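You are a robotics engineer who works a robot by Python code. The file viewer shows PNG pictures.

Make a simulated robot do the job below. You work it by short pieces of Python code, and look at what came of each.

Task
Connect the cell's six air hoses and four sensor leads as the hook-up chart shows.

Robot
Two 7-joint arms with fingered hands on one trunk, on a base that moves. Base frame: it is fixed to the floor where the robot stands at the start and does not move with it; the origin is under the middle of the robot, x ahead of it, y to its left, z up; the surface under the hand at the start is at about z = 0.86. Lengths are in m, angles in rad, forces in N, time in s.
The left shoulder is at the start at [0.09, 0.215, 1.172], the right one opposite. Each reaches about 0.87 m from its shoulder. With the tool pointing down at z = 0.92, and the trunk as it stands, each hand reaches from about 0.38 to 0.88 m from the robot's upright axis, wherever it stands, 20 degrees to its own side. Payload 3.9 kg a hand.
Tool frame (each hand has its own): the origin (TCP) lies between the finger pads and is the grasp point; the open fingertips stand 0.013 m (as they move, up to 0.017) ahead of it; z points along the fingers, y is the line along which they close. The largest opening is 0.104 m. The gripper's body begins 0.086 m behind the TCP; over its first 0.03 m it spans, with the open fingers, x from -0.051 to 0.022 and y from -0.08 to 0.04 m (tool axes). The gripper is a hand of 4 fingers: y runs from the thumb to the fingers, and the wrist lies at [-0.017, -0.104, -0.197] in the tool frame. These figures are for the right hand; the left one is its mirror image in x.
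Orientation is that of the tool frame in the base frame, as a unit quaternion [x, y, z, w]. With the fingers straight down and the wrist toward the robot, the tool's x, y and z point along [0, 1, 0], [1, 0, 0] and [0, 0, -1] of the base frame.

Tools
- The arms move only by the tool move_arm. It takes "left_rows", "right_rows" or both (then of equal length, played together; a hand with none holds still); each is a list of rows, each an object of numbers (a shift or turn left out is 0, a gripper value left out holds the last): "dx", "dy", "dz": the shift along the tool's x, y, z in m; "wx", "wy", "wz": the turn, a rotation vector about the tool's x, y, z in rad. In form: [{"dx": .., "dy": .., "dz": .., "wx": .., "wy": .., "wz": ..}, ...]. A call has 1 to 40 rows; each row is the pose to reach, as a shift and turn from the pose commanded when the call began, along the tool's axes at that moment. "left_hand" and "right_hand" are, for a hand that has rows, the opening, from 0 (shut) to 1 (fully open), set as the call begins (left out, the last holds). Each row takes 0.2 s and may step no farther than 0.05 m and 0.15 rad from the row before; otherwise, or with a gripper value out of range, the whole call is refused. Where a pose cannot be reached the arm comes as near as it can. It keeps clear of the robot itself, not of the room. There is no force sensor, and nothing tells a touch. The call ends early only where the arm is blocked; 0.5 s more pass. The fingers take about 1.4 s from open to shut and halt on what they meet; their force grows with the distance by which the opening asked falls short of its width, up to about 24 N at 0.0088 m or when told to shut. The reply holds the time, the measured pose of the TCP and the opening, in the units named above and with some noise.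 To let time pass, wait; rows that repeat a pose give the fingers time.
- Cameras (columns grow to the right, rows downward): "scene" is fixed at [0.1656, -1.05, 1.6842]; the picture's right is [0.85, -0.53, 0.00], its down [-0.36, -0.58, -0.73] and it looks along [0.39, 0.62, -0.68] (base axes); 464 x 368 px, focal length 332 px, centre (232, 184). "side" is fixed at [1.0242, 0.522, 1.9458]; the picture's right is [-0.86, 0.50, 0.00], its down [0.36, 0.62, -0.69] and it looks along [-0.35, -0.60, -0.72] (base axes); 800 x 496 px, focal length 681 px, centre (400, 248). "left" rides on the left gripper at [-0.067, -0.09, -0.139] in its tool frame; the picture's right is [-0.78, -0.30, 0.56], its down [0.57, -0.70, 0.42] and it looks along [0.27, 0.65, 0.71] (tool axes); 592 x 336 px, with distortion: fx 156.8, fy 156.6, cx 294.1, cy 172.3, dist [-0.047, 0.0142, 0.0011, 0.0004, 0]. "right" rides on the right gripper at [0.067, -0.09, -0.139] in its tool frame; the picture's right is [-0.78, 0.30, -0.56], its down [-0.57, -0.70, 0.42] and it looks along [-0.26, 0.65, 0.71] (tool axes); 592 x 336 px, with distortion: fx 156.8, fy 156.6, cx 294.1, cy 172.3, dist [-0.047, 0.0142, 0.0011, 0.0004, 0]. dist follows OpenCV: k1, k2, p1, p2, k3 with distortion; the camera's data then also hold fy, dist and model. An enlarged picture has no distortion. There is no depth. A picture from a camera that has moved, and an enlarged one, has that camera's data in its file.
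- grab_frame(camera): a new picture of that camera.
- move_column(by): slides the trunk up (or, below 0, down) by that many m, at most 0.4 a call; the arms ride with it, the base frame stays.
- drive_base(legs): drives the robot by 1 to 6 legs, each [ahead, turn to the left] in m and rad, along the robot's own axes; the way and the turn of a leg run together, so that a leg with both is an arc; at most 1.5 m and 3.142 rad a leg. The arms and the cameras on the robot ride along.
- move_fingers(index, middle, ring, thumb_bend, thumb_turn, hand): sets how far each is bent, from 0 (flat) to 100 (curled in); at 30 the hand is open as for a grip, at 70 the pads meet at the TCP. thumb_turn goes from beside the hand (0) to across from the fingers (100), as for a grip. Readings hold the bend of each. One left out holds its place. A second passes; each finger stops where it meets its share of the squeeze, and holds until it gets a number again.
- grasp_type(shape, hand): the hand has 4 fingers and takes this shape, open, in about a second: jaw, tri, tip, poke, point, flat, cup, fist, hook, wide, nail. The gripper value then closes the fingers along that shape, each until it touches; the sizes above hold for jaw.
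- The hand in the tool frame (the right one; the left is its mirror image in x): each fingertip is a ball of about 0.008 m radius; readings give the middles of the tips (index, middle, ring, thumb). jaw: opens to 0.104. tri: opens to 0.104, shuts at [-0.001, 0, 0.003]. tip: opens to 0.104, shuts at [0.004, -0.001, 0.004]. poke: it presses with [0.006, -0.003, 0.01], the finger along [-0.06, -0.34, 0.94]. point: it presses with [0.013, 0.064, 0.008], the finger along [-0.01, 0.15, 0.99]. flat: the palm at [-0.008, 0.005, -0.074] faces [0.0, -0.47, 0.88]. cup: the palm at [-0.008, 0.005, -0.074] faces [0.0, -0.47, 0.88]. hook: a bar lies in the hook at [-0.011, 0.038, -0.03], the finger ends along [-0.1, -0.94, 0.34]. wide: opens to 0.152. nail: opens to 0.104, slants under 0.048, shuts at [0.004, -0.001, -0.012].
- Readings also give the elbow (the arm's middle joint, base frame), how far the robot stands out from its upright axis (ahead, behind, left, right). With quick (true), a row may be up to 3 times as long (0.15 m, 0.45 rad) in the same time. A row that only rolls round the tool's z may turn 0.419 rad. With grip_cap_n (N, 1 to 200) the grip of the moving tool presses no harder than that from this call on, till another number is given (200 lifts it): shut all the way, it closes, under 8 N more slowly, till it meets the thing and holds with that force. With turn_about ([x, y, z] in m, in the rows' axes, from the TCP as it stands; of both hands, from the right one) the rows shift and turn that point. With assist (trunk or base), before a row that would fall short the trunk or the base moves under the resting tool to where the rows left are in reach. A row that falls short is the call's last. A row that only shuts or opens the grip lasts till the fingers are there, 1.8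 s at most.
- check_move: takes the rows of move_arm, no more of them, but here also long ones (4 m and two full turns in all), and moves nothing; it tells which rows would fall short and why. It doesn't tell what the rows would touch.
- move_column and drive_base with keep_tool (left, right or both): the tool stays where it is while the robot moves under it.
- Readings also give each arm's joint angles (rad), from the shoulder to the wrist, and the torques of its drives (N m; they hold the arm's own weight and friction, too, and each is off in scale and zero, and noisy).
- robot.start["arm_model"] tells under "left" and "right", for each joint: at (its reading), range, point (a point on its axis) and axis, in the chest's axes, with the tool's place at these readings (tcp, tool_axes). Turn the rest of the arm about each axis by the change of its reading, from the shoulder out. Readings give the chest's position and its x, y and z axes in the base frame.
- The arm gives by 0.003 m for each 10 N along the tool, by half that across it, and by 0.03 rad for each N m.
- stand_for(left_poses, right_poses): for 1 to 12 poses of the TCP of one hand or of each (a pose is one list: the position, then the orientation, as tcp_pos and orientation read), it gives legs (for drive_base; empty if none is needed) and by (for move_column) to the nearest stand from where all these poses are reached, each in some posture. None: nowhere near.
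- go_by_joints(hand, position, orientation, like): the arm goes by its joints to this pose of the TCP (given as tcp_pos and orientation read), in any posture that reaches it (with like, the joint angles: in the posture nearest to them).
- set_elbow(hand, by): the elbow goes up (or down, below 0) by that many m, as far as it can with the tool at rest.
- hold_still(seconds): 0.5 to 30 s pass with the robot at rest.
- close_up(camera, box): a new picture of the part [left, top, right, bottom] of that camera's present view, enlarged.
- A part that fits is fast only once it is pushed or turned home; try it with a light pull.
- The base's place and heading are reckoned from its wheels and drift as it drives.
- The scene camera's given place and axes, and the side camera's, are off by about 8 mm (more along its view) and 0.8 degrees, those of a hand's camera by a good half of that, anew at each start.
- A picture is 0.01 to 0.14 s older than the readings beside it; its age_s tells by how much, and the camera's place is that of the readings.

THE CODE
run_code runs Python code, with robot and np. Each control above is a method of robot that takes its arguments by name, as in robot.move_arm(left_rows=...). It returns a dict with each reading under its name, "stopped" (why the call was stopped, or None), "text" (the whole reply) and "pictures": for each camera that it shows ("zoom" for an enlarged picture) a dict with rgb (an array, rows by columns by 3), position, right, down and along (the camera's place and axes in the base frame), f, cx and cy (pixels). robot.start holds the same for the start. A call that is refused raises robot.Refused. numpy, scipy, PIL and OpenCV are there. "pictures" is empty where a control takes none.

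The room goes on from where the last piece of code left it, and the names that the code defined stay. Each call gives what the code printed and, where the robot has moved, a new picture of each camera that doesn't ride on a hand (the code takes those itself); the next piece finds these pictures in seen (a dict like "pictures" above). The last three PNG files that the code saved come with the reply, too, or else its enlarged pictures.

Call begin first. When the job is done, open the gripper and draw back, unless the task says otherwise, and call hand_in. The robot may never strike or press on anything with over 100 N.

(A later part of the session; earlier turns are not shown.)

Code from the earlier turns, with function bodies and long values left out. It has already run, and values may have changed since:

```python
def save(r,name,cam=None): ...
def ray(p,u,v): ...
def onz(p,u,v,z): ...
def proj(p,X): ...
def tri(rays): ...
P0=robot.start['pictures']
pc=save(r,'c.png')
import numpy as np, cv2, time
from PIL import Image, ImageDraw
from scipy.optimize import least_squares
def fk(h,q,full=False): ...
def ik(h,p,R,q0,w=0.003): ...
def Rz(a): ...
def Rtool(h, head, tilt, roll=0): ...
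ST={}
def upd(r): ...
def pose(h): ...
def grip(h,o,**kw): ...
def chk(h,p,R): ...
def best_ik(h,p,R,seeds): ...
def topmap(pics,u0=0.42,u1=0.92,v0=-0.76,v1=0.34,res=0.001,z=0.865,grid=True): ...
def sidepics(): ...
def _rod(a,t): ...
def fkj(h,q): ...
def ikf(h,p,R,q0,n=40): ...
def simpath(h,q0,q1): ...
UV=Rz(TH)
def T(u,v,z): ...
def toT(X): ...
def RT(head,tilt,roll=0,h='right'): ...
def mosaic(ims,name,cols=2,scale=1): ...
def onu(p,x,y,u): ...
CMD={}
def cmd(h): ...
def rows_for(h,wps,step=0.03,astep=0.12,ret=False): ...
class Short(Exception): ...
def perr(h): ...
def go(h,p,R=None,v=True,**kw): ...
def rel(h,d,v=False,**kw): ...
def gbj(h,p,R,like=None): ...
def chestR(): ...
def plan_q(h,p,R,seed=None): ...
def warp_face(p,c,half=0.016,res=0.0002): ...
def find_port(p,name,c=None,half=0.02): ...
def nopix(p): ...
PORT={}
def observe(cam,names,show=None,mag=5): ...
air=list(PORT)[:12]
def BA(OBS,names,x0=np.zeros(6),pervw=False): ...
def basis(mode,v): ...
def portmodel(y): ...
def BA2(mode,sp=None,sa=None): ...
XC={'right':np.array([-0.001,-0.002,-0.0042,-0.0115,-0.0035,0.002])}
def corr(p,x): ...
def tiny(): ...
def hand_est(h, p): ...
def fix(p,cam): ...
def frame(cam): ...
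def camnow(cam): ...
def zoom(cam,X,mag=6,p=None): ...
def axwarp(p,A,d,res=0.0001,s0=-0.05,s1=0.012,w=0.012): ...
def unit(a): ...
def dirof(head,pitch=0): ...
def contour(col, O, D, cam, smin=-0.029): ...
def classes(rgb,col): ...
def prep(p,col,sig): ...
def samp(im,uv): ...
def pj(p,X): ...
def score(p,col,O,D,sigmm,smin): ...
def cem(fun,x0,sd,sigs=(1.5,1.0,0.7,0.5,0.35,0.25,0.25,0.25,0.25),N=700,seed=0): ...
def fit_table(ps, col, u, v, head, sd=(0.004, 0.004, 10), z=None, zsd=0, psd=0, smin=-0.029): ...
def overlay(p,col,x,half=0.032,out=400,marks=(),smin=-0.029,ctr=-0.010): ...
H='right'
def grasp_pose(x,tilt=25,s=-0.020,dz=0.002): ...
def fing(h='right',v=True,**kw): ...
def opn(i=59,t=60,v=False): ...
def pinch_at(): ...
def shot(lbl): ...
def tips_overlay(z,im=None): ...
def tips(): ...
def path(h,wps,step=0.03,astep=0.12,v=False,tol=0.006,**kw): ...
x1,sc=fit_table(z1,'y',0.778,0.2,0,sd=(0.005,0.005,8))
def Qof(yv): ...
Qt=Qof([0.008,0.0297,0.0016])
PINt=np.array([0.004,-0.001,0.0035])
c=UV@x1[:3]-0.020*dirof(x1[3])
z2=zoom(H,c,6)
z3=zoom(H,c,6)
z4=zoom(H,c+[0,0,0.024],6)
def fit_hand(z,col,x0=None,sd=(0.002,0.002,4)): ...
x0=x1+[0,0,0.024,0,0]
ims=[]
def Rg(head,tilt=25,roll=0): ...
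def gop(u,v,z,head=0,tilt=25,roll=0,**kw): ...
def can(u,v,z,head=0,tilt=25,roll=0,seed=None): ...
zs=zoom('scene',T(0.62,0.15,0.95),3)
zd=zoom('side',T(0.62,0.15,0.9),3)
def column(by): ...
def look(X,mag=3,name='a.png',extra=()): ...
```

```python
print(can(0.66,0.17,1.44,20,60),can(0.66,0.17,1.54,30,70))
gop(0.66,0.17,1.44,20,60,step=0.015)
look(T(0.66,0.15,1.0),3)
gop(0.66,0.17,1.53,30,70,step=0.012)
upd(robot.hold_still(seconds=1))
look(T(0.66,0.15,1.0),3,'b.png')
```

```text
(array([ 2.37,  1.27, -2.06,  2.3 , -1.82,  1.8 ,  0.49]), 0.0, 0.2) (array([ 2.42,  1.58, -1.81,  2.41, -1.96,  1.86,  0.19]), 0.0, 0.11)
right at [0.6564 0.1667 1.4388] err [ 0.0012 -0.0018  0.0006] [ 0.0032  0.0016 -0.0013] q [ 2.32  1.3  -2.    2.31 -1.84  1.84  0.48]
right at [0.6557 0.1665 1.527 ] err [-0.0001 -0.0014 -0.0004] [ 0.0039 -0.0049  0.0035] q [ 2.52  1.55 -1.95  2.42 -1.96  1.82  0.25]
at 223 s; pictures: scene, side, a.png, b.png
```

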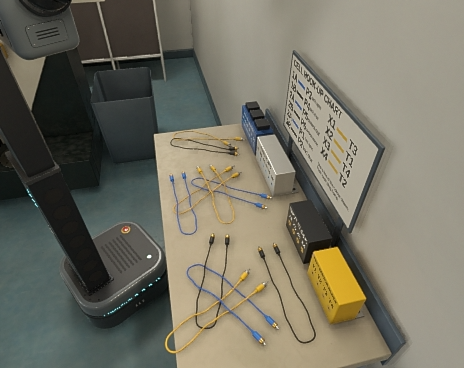

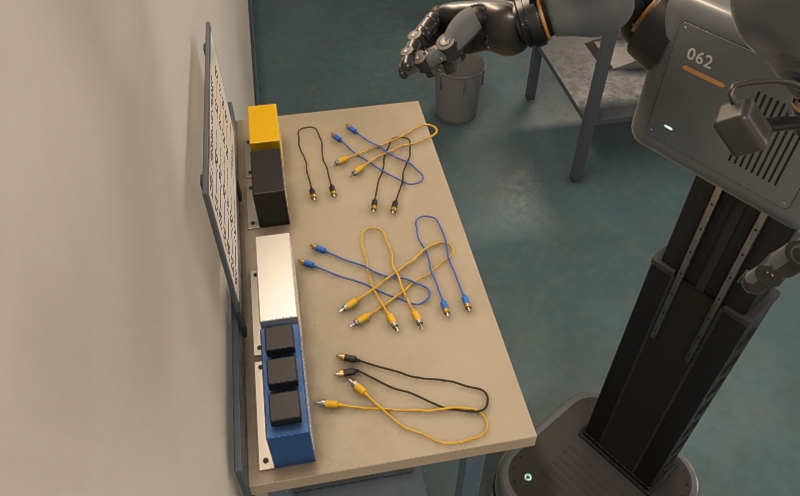

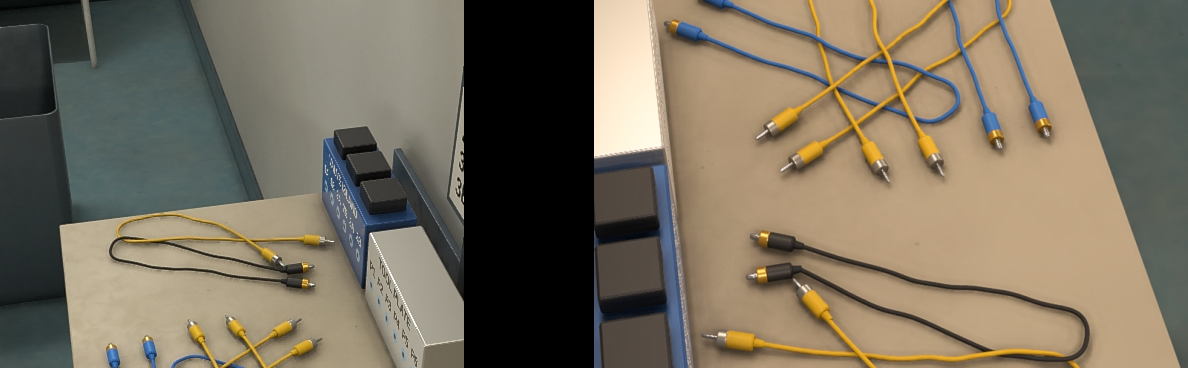

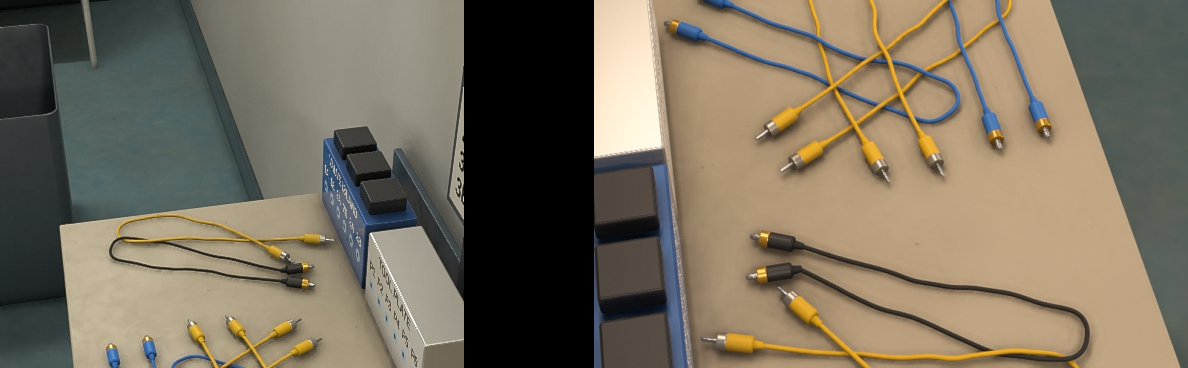

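```python
topmap(sidepics(),v0=-0.35).save('a.png')
upd(robot.grasp_type(shape='nail',hand=H));grip(H,0.22)
gop(0.66,0.17,1.35,10,45)
column(-0.15)
gop(0.72,0.17,1.0,0,20)
print(tips())
```

```text
right at [0.6539 0.1683 1.3497] err [-0.0008 -0.001   0.0001] [ 0.0001 -0.0066 -0.0023] q [ 2.12  1.11 -2.04  2.1  -1.66  1.77  0.53]
column [-0.789, 0.151] (array([ 0.0002, -0.0014,  0.0022]), array([-0.    , -0.0043,  0.0024]))
right at [0.7156 0.1683 1.0001] err [ 0.0006 -0.002  -0.0018] [ 0.002   0.002  -0.0015] q [ 1.64  0.88 -2.08  1.47 -1.51  1.52  0.17]
[[ 0.0092  0.0176 -0.0107]
 [ 0.0007 -0.0211 -0.0134]]
at 232 s; pictures: scene, side, a.png
```

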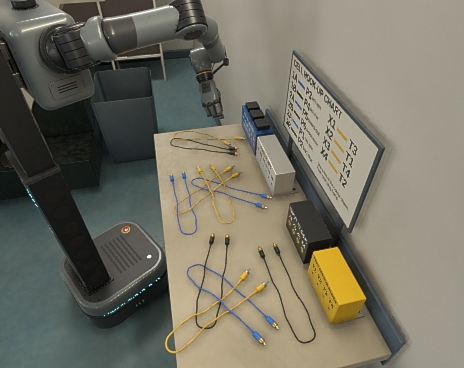

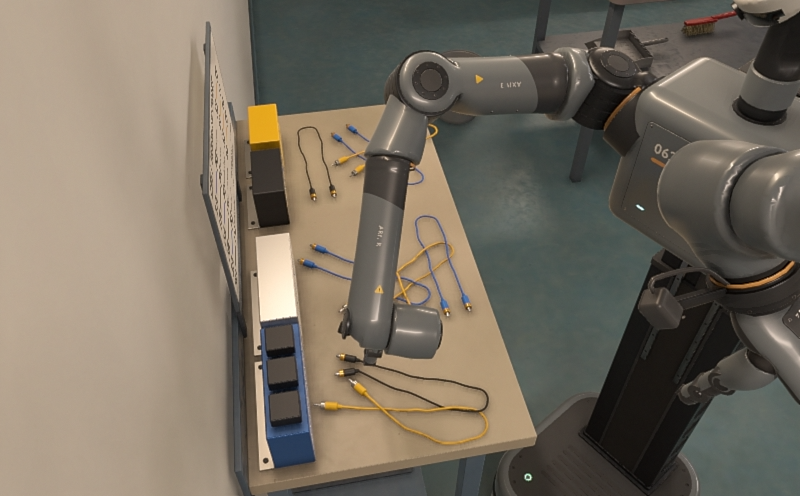

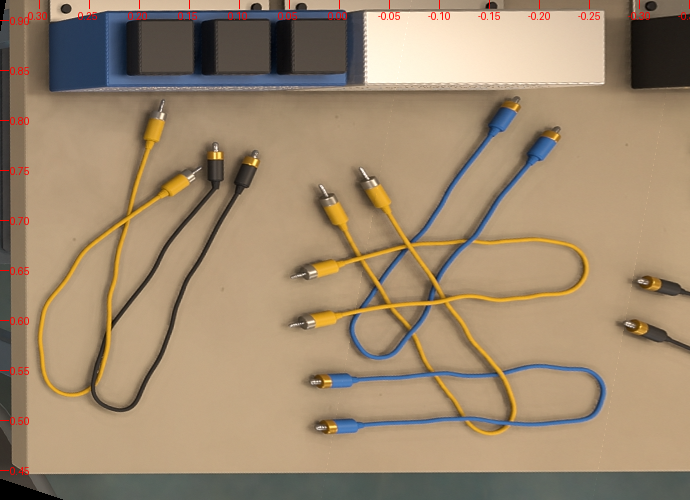

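```python
Qn=Qof([0.0065,0.0297,0.0005]);PINn=np.array([0.0045,-0.001,-0.0127])
def Rn(head,tilt=15,roll=0): return RT(head,tilt,roll)@Qn
def gon(u,v,z,head=0,tilt=15,roll=0,**kw):
    R=Rn(head,tilt,roll);return go(H,T(u,v,z)-R@PINn,R,**kw)
gon(0.775,0.15,0.92,-12,15)
z1=zoom(H,T(0.795,0.182,0.87),5);x1,sc=fit_table(z1,'y',0.808,0.18,-12,sd=(0.005,0.005,8));print(x1,sc)
c=toT(UV@x1[:3]-0.019*dirof(x1[3]))
gon(c[0],c[1],0.895,x1[3],15)
gon(c[0],c[1],0.875,x1[3],15,step=0.008);print(ST['right_joint torques'])
for z in (0.873,0.872,0.871,0.870,0.869):
    gon(c[0],c[1],z,x1[3],15,v=False);print(z,perr(H)[0],ST['right_joint torques'])
z2=tips_overlay(zoom(H,UV@c,6))
grip(H,0.0,grip_cap_n=5);print(ST['right_gripper_width'],tips().ravel(),perr(H),ST['right_joint torques'])
z3=tips_overlay(zoom(H,UV@c,6))
rel(H,[0,0,0.024],step=0.008);print(ST['right_gripper_width'],tips().ravel())
z4=zoom(H,UV@c+[0,0,0.024],6);zs=zoom('scene',UV@c)
mosaic([z2,z3,z4,zs],'a.png')
```

```text
right at [0.7753 0.1505 0.9047] err [ 0.0015  0.0005 -0.0018] [0.0023 0.0006 0.0008] q [ 1.37  0.71 -2.04  0.93 -1.42  1.46 -0.06]
[  0.8087   0.1854   0.87   -13.4442  -0.    ] 1.0029735894077971
right at [0.7906 0.1901 0.8825] err [0.0016 0.0002 0.001 ] [0.0012 0.004  0.004 ] q [ 1.27  0.46 -2.01  0.52 -1.38  1.51 -0.19]
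right at [0.7874 0.1888 0.8609] err [-0.0016 -0.0011 -0.0006] [0.0011 0.002  0.004 ] q [ 1.23  0.41 -2.01  0.43 -1.38  1.49 -0.22]
[13.58, 5.16, 0.77, -4.14, 0.29, 0.45, 0.0]
Traceback (most recent call last):
  File "code41", line 12, in <module>
    gon(c[0],c[1],z,x1[3],15,v=False);print(z,perr(H)[0],ST['right_joint torques'])
    ~~~^^^^^^^^^^^^^^^^^^^^^^^^^^^^^^
TypeError: gon() got multiple values for argument 'v'
at 235 s; pictures: scene, side, 308_zoom.png
```

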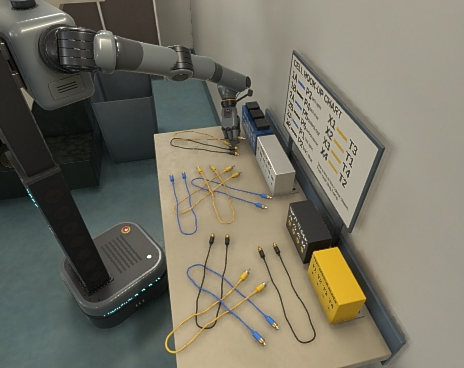

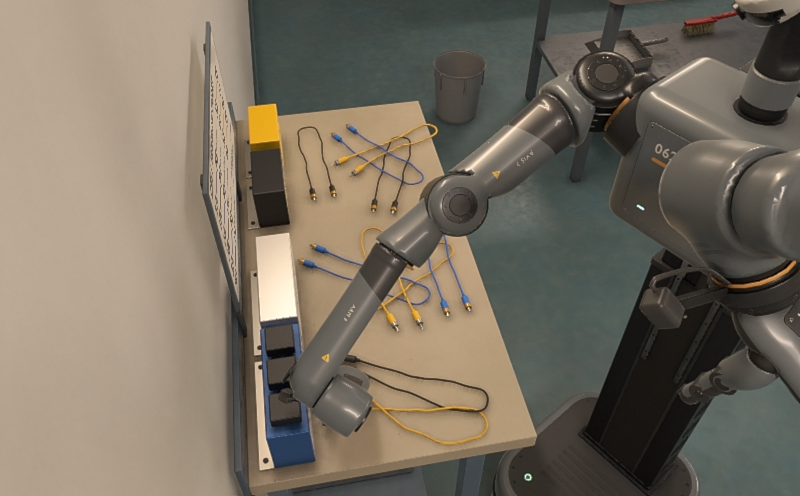

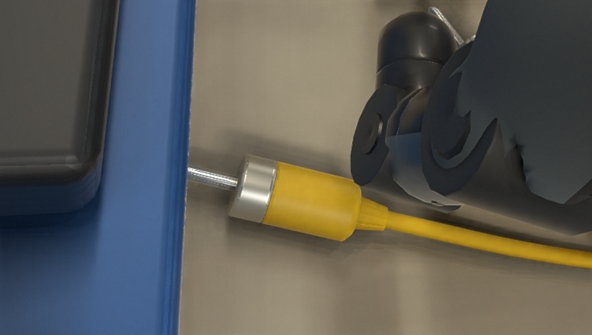

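```python
def gon(u,vv,z,head=0,tilt=15,roll=0,**kw):
    R=Rn(head,tilt,roll);return go(H,T(u,vv,z)-R@PINn,R,**kw)
def gop(u,vv,z,head=0,tilt=25,roll=0,**kw):
    R=Rg(head,tilt,roll);return go(H,T(u,vv,z)-R@PINt,R,**kw)
print('camera',toT(camnow(H)['position']))
# heights: top edges lie over the bottom edges
def zat(p,x,y,u=None,vv=None):
    o,d=ray(p,x,y);o=toT(o);d=toT(d);t=(vv-o[1])/d[1];return o+d*t
print('valve top',zat(pc,212,357,vv=0.288),'solenoid',zat(pc,185,312,vv=0.268))
zs=zoom('scene',T(0.83,0.19,0.98),6);im=Image.fromarray(zs['rgb']);dr=ImageDraw.Draw(im)
c_=proj(zs,camnow(H)['position'])[0];dr.ellipse([c_[0]-3,c_[1]-3,c_[0]+3,c_[1]+3],fill='red')
for z in (0.96,0.98,1.0):
    for vv in (0.06,0.125,0.2):
        c_=proj(zs,T(0.845,vv,z))[0];dr.ellipse([c_[0]-2,c_[1]-2,c_[0]+2,c_[1]+2],fill='lime')
im.resize((928,736)).save('a.png')
```

```text
camera [0.8528 0.253  1.0212]
valve top [0.8283 0.288  0.9587] solenoid [0.8396 0.268  0.9758]
at 235 s; pictures: a.png
```

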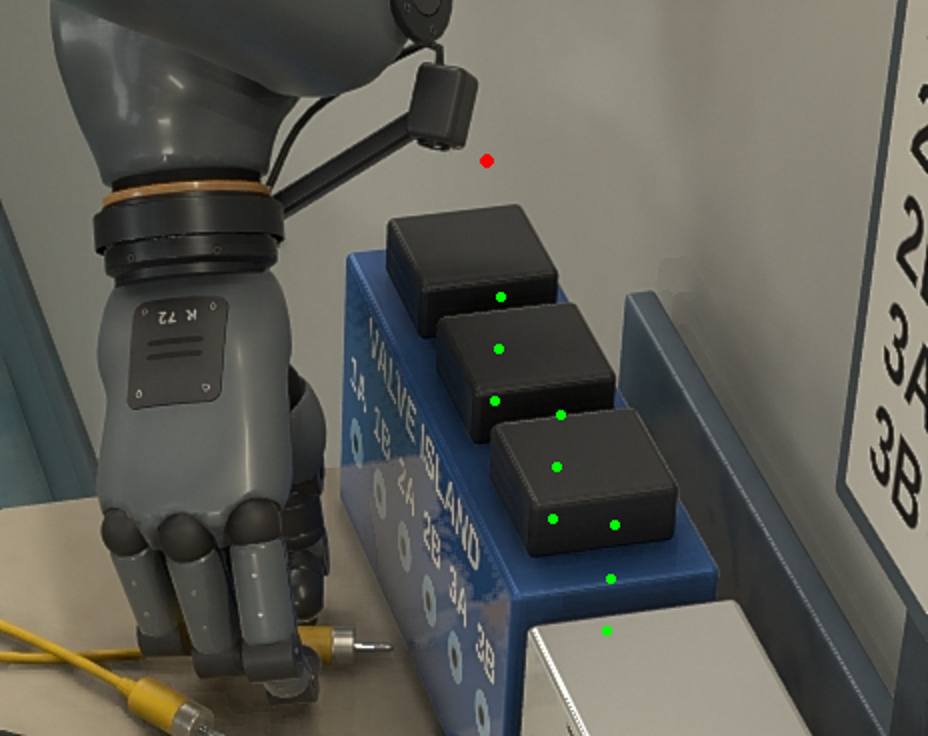

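```python
for z in (0.873,0.872,0.871,0.870,0.869):
    gon(c[0],c[1],z,x1[3],15,v=False);print(z,perr(H)[0],ST['right_joint torques'])
z2=tips_overlay(zoom(H,UV@c,6))
grip(H,0.0,grip_cap_n=5);print(ST['right_gripper_width'],tips().ravel(),perr(H),ST['right_joint torques'])
z3=tips_overlay(zoom(H,UV@c,6))
rel(H,[0,0,0.024],step=0.008);print(ST['right_gripper_width'],tips().ravel())
z4=zoom(H,UV@c+[0,0,0.024],6);zs=zoom('scene',UV@c)
mosaic([z2,z3,z4,zs],'a.png')
```

```text
0.873 [ 0.0001 -0.0015  0.0001] [13.81, 5.48, 0.68, -3.7, 0.28, 0.45, 0.06]
0.872 [ 0.0005 -0.0008 -0.0005] [13.96, 5.58, 0.62, -4.18, 0.28, 0.42, 0.07]
0.871 [ 0.0003 -0.0013  0.001 ] [13.81, 5.49, 0.53, -4.03, 0.27, 0.48, 0.04]
0.87 [ 0.0005 -0.0012  0.0019] [13.44, 5.18, 0.63, -4.33, 0.29, 0.52, 0.01]
0.869 [ 0.0012 -0.0011  0.0002] [13.91, 5.93, 0.59, -3.79, 0.3, 0.48, 0.02]
0.0089 [ 0.0085  0.009  -0.0117  0.0007 -0.0159 -0.0144] (array([ 0.0012, -0.001 , -0.    ]), array([0.0011, 0.002 , 0.004 ])) [13.65, 5.31, 0.56, -4.28, 0.25, 0.51, 0.05]
0.0085 [ 0.0085  0.009  -0.0117  0.0007 -0.0159 -0.0144]
at 241 s; pictures: scene, side, a.png
```

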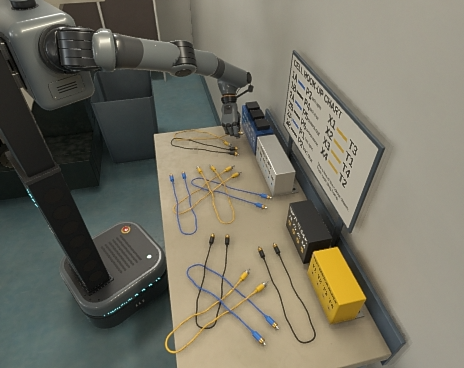

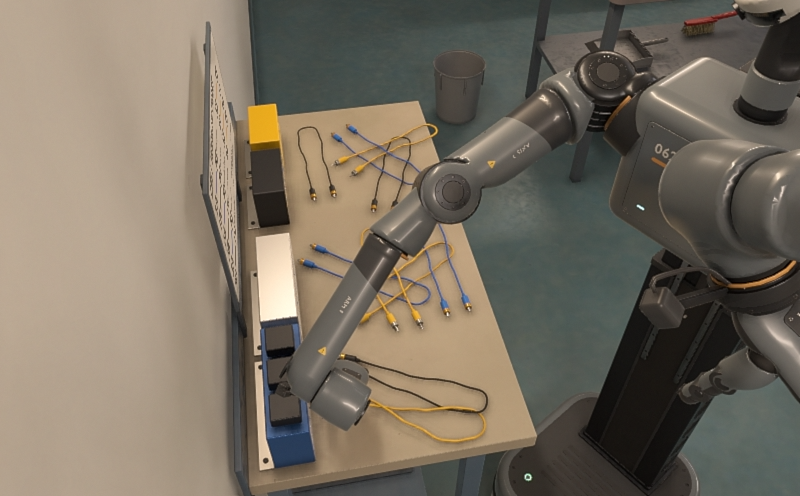

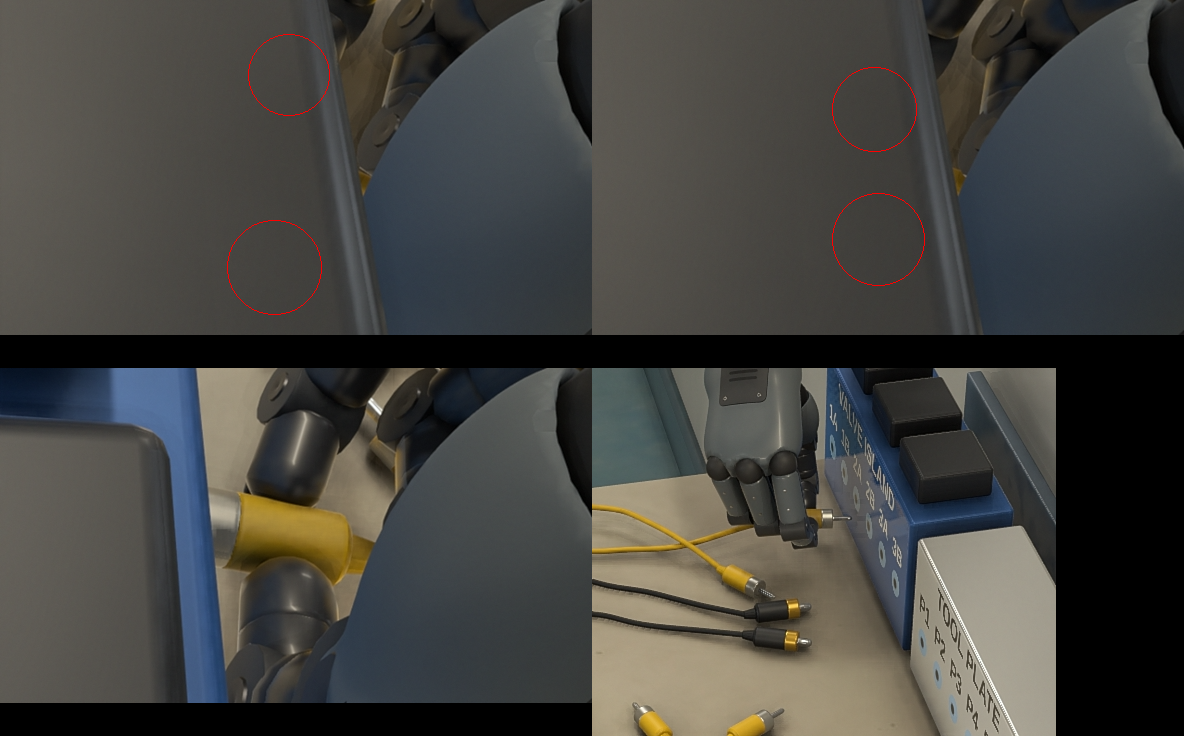

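```python
c2=c+[-0.04,0.03,0]
gon(c2[0],c2[1],0.893,-5,15,step=0.01)
gon(c2[0],c2[1],0.873,-5,15,step=0.008)
t0=np.array(ST['right_joint torques']);ims=[]
for z in np.arange(0.872,0.8605,-0.001):
    gon(c2[0],c2[1],z,-5,15,v=False,tol=0.01);tq=np.array(ST['right_joint torques'])-t0
    print('%.3f'%z,perr(H)[0],tq,ST['right_gripper_width'],tips().ravel())
    if perr(H)[0][2]>0.0028 and tq[0]<-1.2: break
z2=tips_overlay(zoom(H,UV@c2,6));zs=zoom('scene',UV@c2)
mosaic([z2,zs],'a.png')
```

```text
right at [0.7484 0.2188 0.8804] err [-0.0006 -0.0009  0.0009] [-0.0009 -0.0043 -0.0017] q [ 1.34  0.5  -2.02  0.8  -1.45  1.46 -0.08]
right at [0.75   0.2202 0.8589] err [ 0.001   0.0005 -0.0006] [ 0.0013 -0.0022 -0.0034] q [ 1.29  0.45 -2.02  0.7  -1.45  1.44 -0.1 ]
0.872 [0.0011 0.0006 0.0001] [-0.12 -0.21 -0.02 -0.06  0.03 -0.02  0.  ] 0.0085 [ 0.0085  0.009  -0.0117  0.0007 -0.0159 -0.0144]
0.871 [0.0004 0.     0.0006] [ 0.19 -0.18  0.    0.07 -0.04 -0.13  0.03] 0.0085 [ 0.0085  0.009  -0.0117  0.0007 -0.0159 -0.0144]
0.870 [0.0008 0.0004 0.0006] [ 0.22  0.02 -0.1  -0.09  0.   -0.12  0.04] 0.0085 [ 0.0085  0.009  -0.0117  0.0007 -0.0159 -0.0144]
0.869 [0.0011 0.0005 0.0016] [-0.26 -0.26 -0.29  0.1  -0.03 -0.11 -0.01] 0.0085 [ 0.0085  0.009  -0.0117  0.0007 -0.0159 -0.0144]
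0.868 [0.0008 0.     0.0011] [-0.2   0.24 -0.29  0.59  0.02 -0.15  0.04] 0.0086 [ 0.0085  0.009  -0.0117  0.0007 -0.0159 -0.0144]
0.867 [0.0008 0.0001 0.0019] [-0.7  -0.33 -0.25  0.33  0.02 -0.29 -0.03] 0.0088 [ 0.0085  0.009  -0.0117  0.0007 -0.0159 -0.0144]
0.866 [ 0.0008 -0.0001  0.0027] [-1.95  0.27 -0.58  1.03 -0.02 -0.37 -0.01] 0.009 [ 0.0085  0.009  -0.0117  0.0007 -0.0159 -0.0144]
0.865 [ 0.001  -0.0005  0.0032] [-2.56 -1.06 -0.78  1.01  0.02 -0.51 -0.1 ] 0.0095 [ 0.0085  0.009  -0.0117  0.0007 -0.0159 -0.0144]
at 247 s; pictures: scene, side, a.png
```

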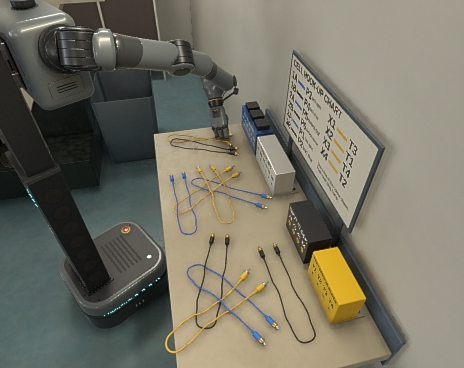

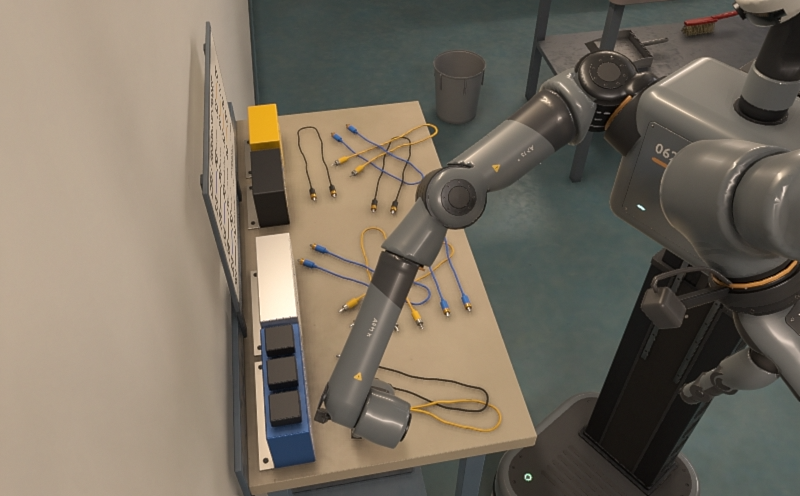

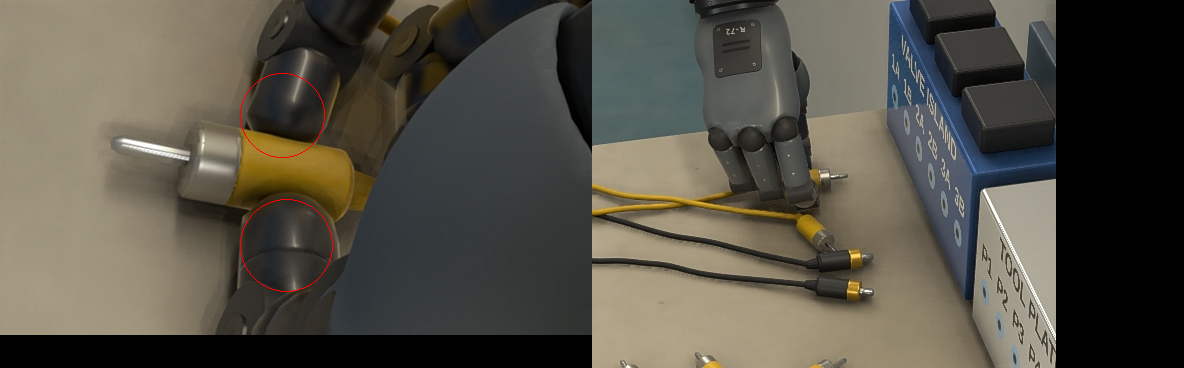

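```python
for cap in (10,16,24):
    grip(H,0.0,grip_cap_n=cap);print(cap,ST['right_gripper_width'],tips().ravel())
ims=[zoom(H,pose(H)[0]+pose(H)[1]@PINn,6)]
gon(c2[0],c2[1],0.90,-5,15,step=0.008);print(ST['right_gripper_width']);ims.append(zoom(H,pose(H)[0]+pose(H)[1]@PINn,6))
for hd,tl,ro in ((25,45,0),(-10,10,0),(0,30,20),(0,30,-15),(-5,15,0)):
    gon(c2[0]-0.01,c2[1]-0.02,0.92,hd,tl,ro,v=False);print(ST['right_gripper_width'],tips().ravel())
    if hd==25: ims.append(zoom(H,pose(H)[0]+pose(H)[1]@PINn,6))
ims.append(zoom(H,pose(H)[0]+pose(H)[1]@PINn,6))
mosaic(ims,'a.png')
```

```text
10 0.008 [ 0.0086  0.0077 -0.0119 -0.0003 -0.0149 -0.0143]
16 0.0078 [ 0.0086  0.0077 -0.0119  0.0001 -0.0147 -0.0148]
24 0.0075 [ 0.0085  0.007  -0.0125 -0.0006 -0.014  -0.0152]
right at [0.7481 0.2201 0.8866] err [-0.0009  0.0005  0.0001] [-0.0004 -0.0042 -0.0055] q [ 1.35  0.52 -2.02  0.82 -1.45  1.47 -0.07]
0.0061
0.0056 [ 0.0082  0.0073 -0.0124 -0.0012 -0.0137 -0.0137]
0.0056 [ 0.0082  0.0073 -0.0124 -0.0007 -0.0149 -0.0132]
0.0055 [ 0.0082  0.0073 -0.0124 -0.0007 -0.0149 -0.0132]
0.0055 [ 0.0082  0.0073 -0.0124 -0.0007 -0.0149 -0.0132]
0.0054 [ 0.0082  0.0073 -0.0124 -0.0007 -0.0149 -0.0132]
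at 259 s; pictures: scene, side, a.png
```

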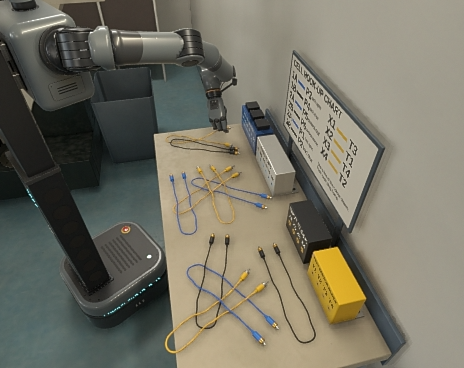

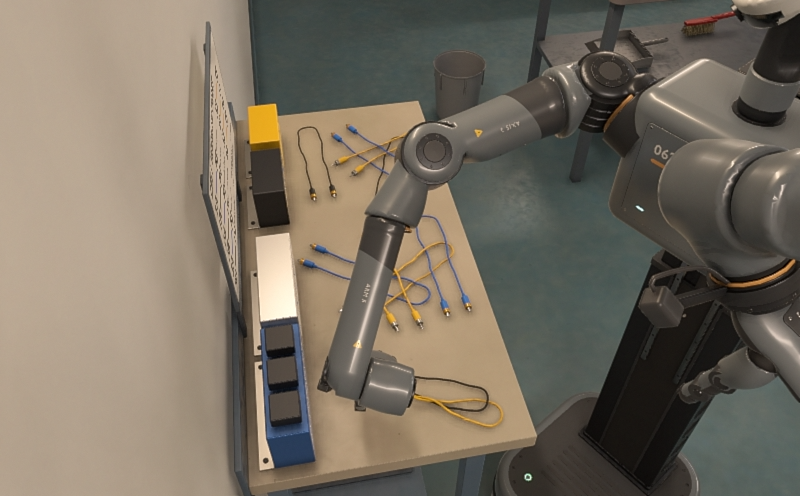

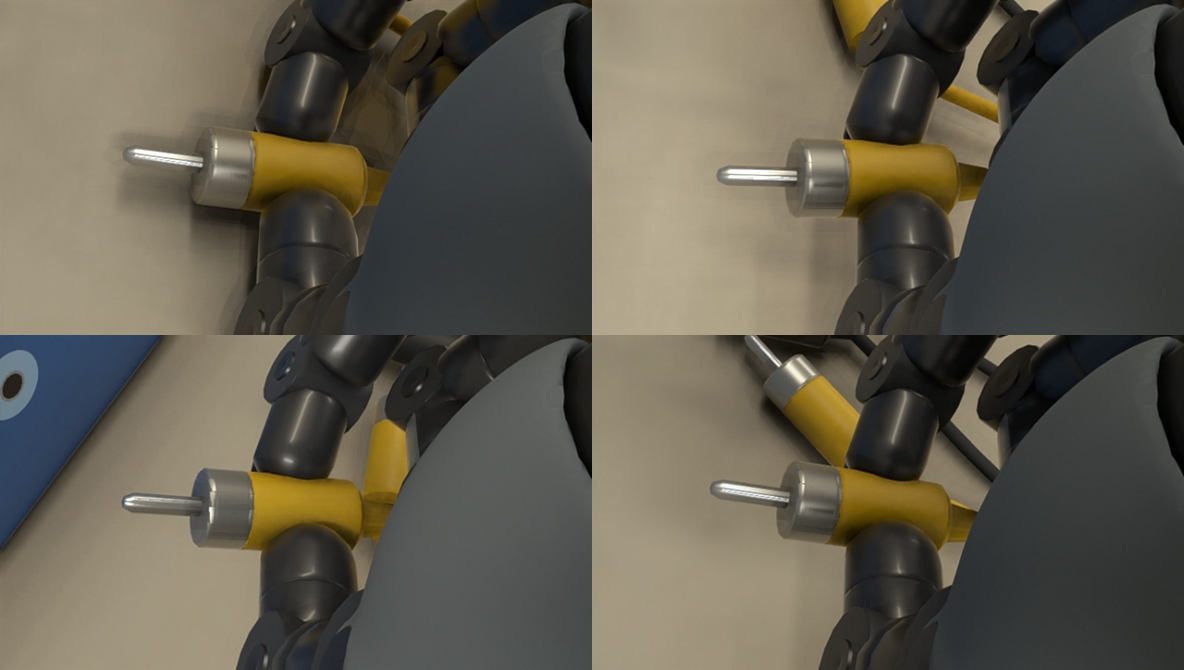

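```python
gon(0.735,0.268,0.90,10,5)
gon(0.735,0.268,0.870,10,5,step=0.008)
grip(H,0.24,grip_cap_n=5)
rel(H,[0,0,0.05],step=0.012)
column(-0.07)
gbj(H,T(0.74,0.05,0.93),RT(0,8))
upd(robot.grasp_type(shape='tri',hand=H));grip(H,0.2);print(ST['right_fingertips'])
R=RT(0,5);PINr=np.array([-0.001,-0.0005,0.0036])
go(H,T(0.785,0.03,0.875)-R@PINr,R,step=0.01)
t0=np.array(ST['right_joint torques'])
for z in np.arange(0.874,0.8605,-0.001):
    go(H,T(0.785,0.03,z)-R@PINr,R,v=False,tol=0.01);tq=np.array(ST['right_joint torques'])-t0
    print('%.3f'%z,perr(H)[0],tq)
    if perr(H)[0][2]>0.0028 and tq[0]<-1.2: break
zs=zoom('scene',T(0.785,0.03,0.87));mosaic([zs],'a.png')
rel(H,[0,0,0.05])
```

```text
right at [0.7295 0.2675 0.8873] err [-0.0021  0.0004  0.0003] [-0.0054  0.001  -0.0024] q [ 1.33  0.42 -1.92  0.71 -1.52  1.55 -0.39]
right at [0.7319 0.2671 0.8576] err [ 0.0003 -0.      0.0006] [ 0.0032 -0.0018 -0.004 ] q [ 1.27  0.34 -1.92  0.58 -1.53  1.51 -0.43]
column [-0.719, 0.221] (array([-0.0001,  0.0067,  0.019 ]), array([ 0.0183, -0.0217, -0.0017]))
right gbj [0.7411 0.0505 0.9303] (array([0.0011, 0.0005, 0.0003]), array([0.0016, 0.0038, 0.0008])) [1.464, 1.3, -1.895, 1.639, -1.78, 1.532, -0.339]
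[[0.0077, 0.0161, 0.0032], [-0.0112, 0.0167, 0.0029], [-0.0297, -0.0073, -0.0554], [0.0002, -0.0172, 0.0026]]
right at [0.7855 0.03   0.8789] err [-0.0002  0.0005  0.0002] [-0.0039 -0.0048 -0.0031] q [ 1.35  1.19 -1.89  1.35 -1.76  1.43 -0.5 ]
0.874 [ 0.0006 -0.0002 -0.0003] [-0.64 -0.87 -0.19 -0.37  0.    0.   -0.01]
0.873 [-0.0003 -0.0003 -0.0018] [-0.41 -0.93 -0.05 -0.45  0.01  0.02 -0.02]
0.872 [-0.0001 -0.0012 -0.0002] [-0.79 -0.9   0.02 -0.61  0.06  0.13 -0.05]
0.871 [ 0.0008 -0.0007 -0.0012] [-0.54 -0.86 -0.15 -0.5   0.02  0.   -0.07]
0.870 [-0.0001 -0.0006 -0.0003] [-0.36 -0.75 -0.09 -0.34  0.08  0.03 -0.09]
0.869 [-0.     -0.0008  0.0004] [-0.8  -1.4  -0.22  0.01  0.15 -0.22 -0.11]
0.868 [-0.     -0.0011  0.0017] [-1.74 -2.36 -0.4  -0.05  0.16 -0.57 -0.09]
0.867 [ 0.0005 -0.0004  0.0031] [-2.09 -2.44 -0.54  0.22  0.25 -0.6  -0.12]
at 278 s; pictures: scene, side, a.png
```

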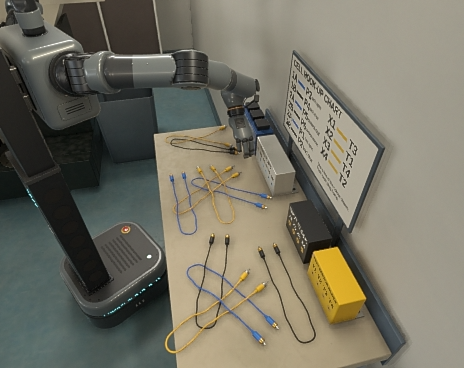

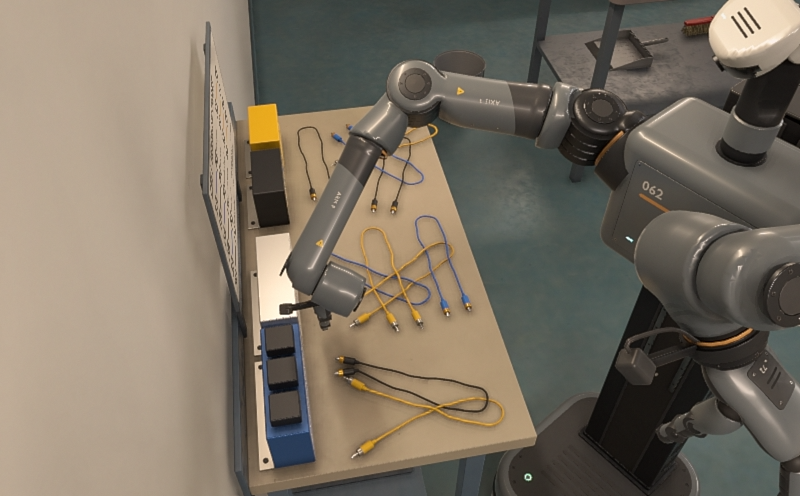

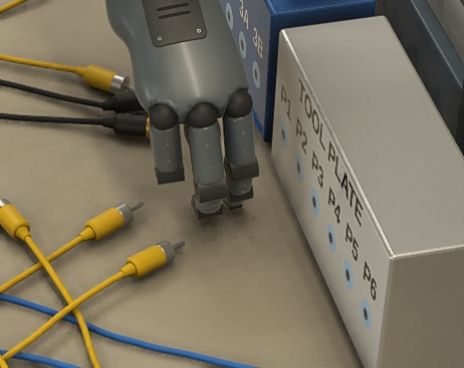

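```python
def column(by):
    for h in ('left','right'):
        if by<0 and pose(h)[0][2]+by<0.93: raise Exception('hand too low for that')
    r=upd(robot.move_column(by=by))
    for h in list(CMD): CMD[h]=(CMD[h][0]+[0,0,by],CMD[h][1])
    print('column',ST['trunk travel left (down, up)'],perr(H))
go(H,T(0.73,0.06,0.93),RT(0,15))
z1=zoom(H,T(0.75,0.13,0.87),3)
topmap([z1],u0=0.66,u1=0.83,v0=0.04,v1=0.25,res=0.0004,z=0.870).save('a.png')
print(ST['right_joint angles'])
```

```text
right at [0.7297 0.0585 0.9277] err [-0.0003 -0.0015 -0.0023] [ 0.0021 -0.0047  0.0005] q [ 1.45  1.29 -1.88  1.74 -1.89  1.54 -0.15]
[1.454, 1.292, -1.881, 1.74, -1.888, 1.543, -0.148]
at 279 s; pictures: scene, side, a.png
```

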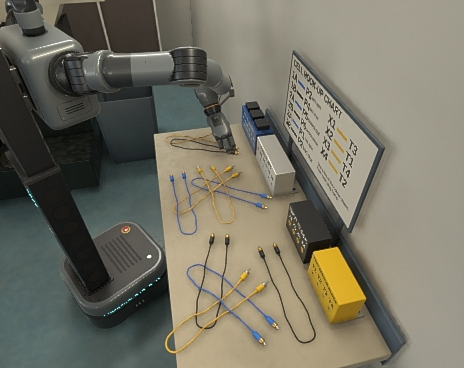

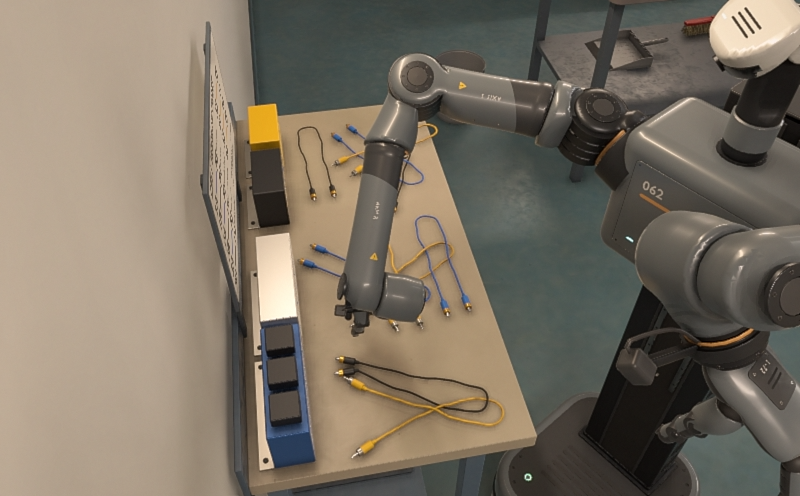

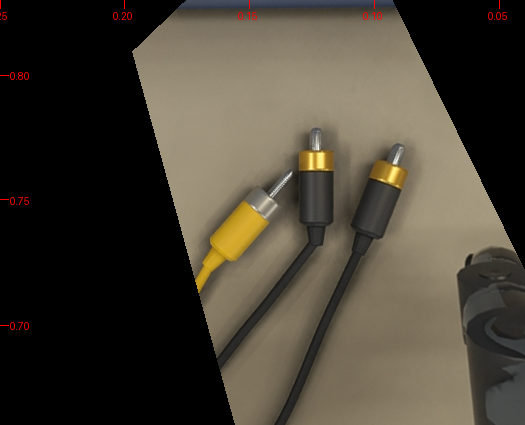

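```python
man={'P1':(286,134),'P2':(301,167),'P3':(316,202),'P4':(332,238),'P5':(349,275),'P6':(366,314),'3B':(256,75),'3A':(243,45),'2B':(230,16)}
def calib_fixed(obs,x0=np.zeros(6),sig=0.0002):
    def f(x):
        r=[(proj(corr(p,x),UV@X)[0]-uv)/p['f']*np.linalg.norm(UV@X-p['position'])/sig for p,X,uv in obs]
        return np.r_[np.ravel(r),x[:3]/[0.008,0.008,0.012],x[3:]/0.012]
    s=least_squares(f,x0);return s.x,s.fun[:-6].reshape(-1,2)*sig*1e3
XC['scene'],r_=calib_fixed([(zs,PORT[n],np.array(uv)) for n,uv in man.items()],sig=0.0007);print(XC['scene'],r_.std(0))
def rawzoom(cam,X,mag=6):
    z=zoom(cam,X,mag);r={k:v for k,v in z.items()}
    for k in ('position','right','down','along'): r[k]=P0[cam][k]
    return z,r
go(H,T(0.68,0.10,0.95),RT(0,15))
SOBS=[];ims=[]
for grp in (air[:6],air[6:]):
    z,raw=rawzoom('scene',UV@PORT[grp[3]])
    acc=z['rgb'].astype(np.float32)
    for k in range(2):
        upd(robot.hold_still(seconds=0.5));acc+=zoom('scene',UV@PORT[grp[3]])['rgb']
    z['rgb']=(acc/3).astype(np.uint8)
    for n in grp:
        o=find_port(z,n)
        if o: print(n,round(o['score'],2),round(o['rad']*1e3,1),o['X']-PORT[n]);SOBS.append((raw,PORT[n],o['uv'],n));ims.append(o['im'])
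XC['scene'],r_=calib_fixed([o[:3] for o in SOBS],XC['scene']);print(XC['scene']);print(r_.T)
mosaic(ims,'a.png',cols=6,scale=0.7)
```

```text
[ 0.0008 -0.0028  0.0071 -0.0038  0.0088  0.003 ] [0.5543 0.1523]
right at [0.6798 0.0998 0.9501] err [-0.0002 -0.0002  0.0001] [ 0.0021 -0.0047  0.0005] q [ 1.49  1.23 -1.84  1.86 -1.83  1.65 -0.  ]
1A 0.93 3.4 [ 0.      0.0038 -0.0023]
1B 0.92 3.5 [ 0.      0.0036 -0.0023]
2A 0.92 3.5 [ 0.      0.0035 -0.0023]
2B 0.94 3.4 [ 0.      0.0033 -0.0023]
3A 0.93 3.5 [ 0.      0.0027 -0.002 ]
3B 0.94 3.5 [ 0.      0.0028 -0.0021]
P1 0.95 3.4 [ 0.      0.0023 -0.0018]
P2 0.95 3.4 [ 0.      0.0022 -0.0019]
P3 0.94 3.5 [ 0.      0.0024 -0.002 ]
P4 0.95 3.4 [ 0.      0.0023 -0.002 ]
P5 0.95 3.5 [ 0.      0.0024 -0.002 ]
P6 0.96 3.4 [ 0.      0.0023 -0.002 ]
[-0.0007 -0.0057  0.0027 -0.0062  0.0102  0.0035]
[[ 0.0273  0.0325  0.0441  0.053  -0.0707 -0.0185 -0.1037 -0.0833 -0.0076  0.0087  0.0501  0.0667]
 [ 0.0429  0.033   0.0166 -0.0008 -0.0565 -0.0239 -0.0299 -0.0186 -0.0234 -0.0159  0.0265  0.0457]]
at 282 s; pictures: scene, side, a.png
```

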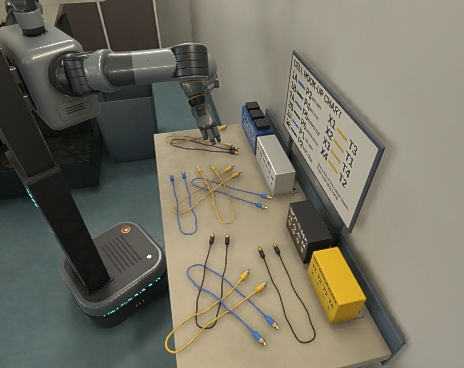

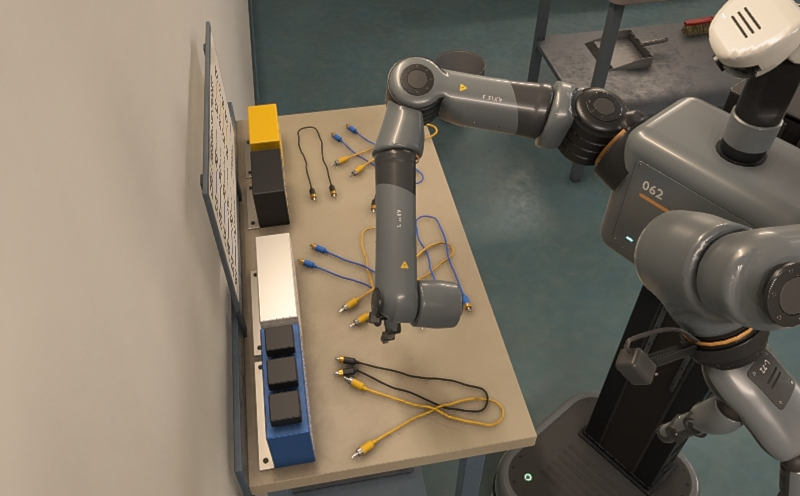

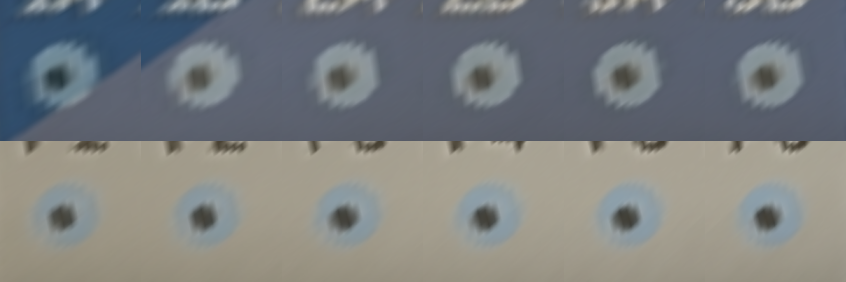

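```python
lib10=r'''
def prep(p,col,sig):
    key=('prep',col,round(sig,2))
    if key not in p:
        if 'lab' not in p:
            k=max(1,int(round(0.7*p.get('ppm',5))));ker=cv2.getStructuringElement(cv2.MORPH_ELLIPSE,(2*k+1,2*k+1))
            im=cv2.morphologyEx(cv2.GaussianBlur(p['rgb'],(0,0),0.5),cv2.MORPH_OPEN,ker)
            p['lab']=cv2.cvtColor(im.astype(np.float32)/255,cv2.COLOR_RGB2Lab)*np.float32([1,1.5,1.5])
        b=cv2.GaussianBlur(p['lab'],(0,0),sig)
        gx=cv2.Sobel(b,cv2.CV_32F,1,0,ksize=1)*sig*1.25;gy=cv2.Sobel(b,cv2.CV_32F,0,1,ksize=1)*sig*1.25
        c1,c2=classes(p['rgb'],col);p[key]=(gx,gy,cv2.GaussianBlur(c1.astype(np.float32),(0,0),sig),cv2.GaussianBlur(c2.astype(np.float32),(0,0),sig))
    return p[key]
def score(p,col,O,D,sigmm,smin):
    ppm=p['f']/abs((O.mean(0)-p['position'])@p['along'])/1e3;p.setdefault('ppm',ppm);sig=max(0.6,np.round(sigmm*ppm*2)/2)
    gx,gy,c1,c2=prep(p,col,sig);P,Q,Wt,I1,I2=contour(col,O,D,p['position'],p.get('smin',smin))
    uv=pj(p,P);nn=unit(pj(p,P+Q*1e-4)-uv)
    g=np.linalg.norm(samp(gx,uv)*nn[...,:1]+samp(gy,uv)*nn[...,1:],axis=-1)
    ed=(Wt*(g/(g+15))).sum(1)/Wt.sum(1)
    return ed+0.2*samp(c1,pj(p,I1)).mean(1)+0.2*samp(c2,pj(p,I2)).mean(1)
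def cem(fun,x0,sd,sigs=(1.5,1.0,0.7,0.5,0.4,0.3,0.3,0.3,0.3,0.3,0.3),N=500,seed=0):
    rng=np.random.default_rng(seed);x=np.array(x0,float);C=np.diag(np.array(sd,float)**2+1e-16)
    if max(sd[:3])<0.003: sigs=sigs[1:]
    for k,sg in enumerate(sigs):
        X=rng.multivariate_normal(x,C,N*(3 if k==0 else 1));X[0]=x;s=fun(X,sg);i=np.argsort(-s)[:max(12,N//16)]
        w=np.log(len(i)+.5)-np.log(np.arange(1,len(i)+1));w/=w.sum();x=w@X[i];d=X[i]-x;C=0.25*C+1.1*(d.T*w)@d
    return x,float(fun(x[None],sigs[-1])[0])
PINr=np.array([-0.0015,-0.0005,0.0036])
def tri_pose(x,z,tilt=7,s=-0.0195,side=0.0):
    R=RT(x[3],tilt);c=UV@x[:3]+s*dirof(x[3])+side*dirof(x[3]+90);c[2]=z
    return c-R@PINr,R
def to_tool(x,tool):
    t,R=tool;return R.T@(UV@x[:3]-t),R.T@dirof(x[3],x[4])
def from_tool(od,tool):
    t,R=tool;d=toT(R@od[1]);return np.r_[toT(t+R@od[0]),np.degrees(np.arctan2(d[1],d[0])),np.degrees(np.arcsin(d[2]))]
'''
open('lib10.py','w').write(lib10);exec(lib10)
z1.pop('lab',None)
go(H,T(0.735,0.06,0.915),RT(-15,7))
z1=zoom(H,T(0.75,0.11,0.87),5)
for sd_ in range(2):
    x1,sc=fit_table(z1,'k',0.765,0.093,-22+sd_);print(x1,sc)
xb,sc=fit_table(z1,'k',0.77,0.123,0);print(xb,sc)
zs=zoom('scene',UV@x1[:3]);print(fit_table(zs,'k',*xb[[0,1,3]]))
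grip(H,0.2)
go(H,*tri_pose(x1,0.895,side=-0.005))
go(H,*tri_pose(x1,0.871,side=-0.005),step=0.006);print(ST['right_joint torques'],perr(H))
z2=zoom(H,UV@x1[:3]);x2,sc=fit_table(z2,'k',*x1[[0,1,3]],smin=-0.02);print(x2,sc)
mosaic([overlay(z1,'k',x1),overlay(z2,'k',x2),zoom('scene',UV@x1[:3])],'a.png',cols=3)
```

```text
right at [0.7354 0.0587 0.9147] err [ 0.0004 -0.0013 -0.0003] [-0.0036  0.0004  0.0045] q [ 1.37  1.21 -1.81  1.48 -1.66  1.61 -0.2 ]
[  0.7648   0.0938   0.87   -20.8689   0.    ] 0.8704684820970945
[  0.7648   0.0938   0.87   -20.87    -0.    ] 0.8704612056122497
[0.7705 0.1242 0.87   0.4088 0.    ] 0.8692735088290844
(array([0.7704, 0.1211, 0.87  , 2.5966, 0.    ]), 0.6045540748748452)
right at [0.7448 0.0952 0.8986] err [-0.0009 -0.0001 -0.0002] [-0.0012  0.0024 -0.0032] q [ 1.33  1.05 -1.78  1.29 -1.59  1.64 -0.15]
right at [0.7454 0.0955 0.8739] err [-0.0002  0.0002 -0.0009] [-0.0012  0.0024 -0.0032] q [ 1.3   1.01 -1.78  1.23 -1.6   1.6  -0.15]
[12.17, 6.98, 3.87, -1.3, 0.45, 0.59, 0.06] (array([-0.0002,  0.0002, -0.0009]), array([-0.0012,  0.0024, -0.0032]))
[  0.7644   0.0922   0.87   -22.7993   0.    ] 0.8474520849805635
at 288 s; pictures: scene, side, a.png
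```

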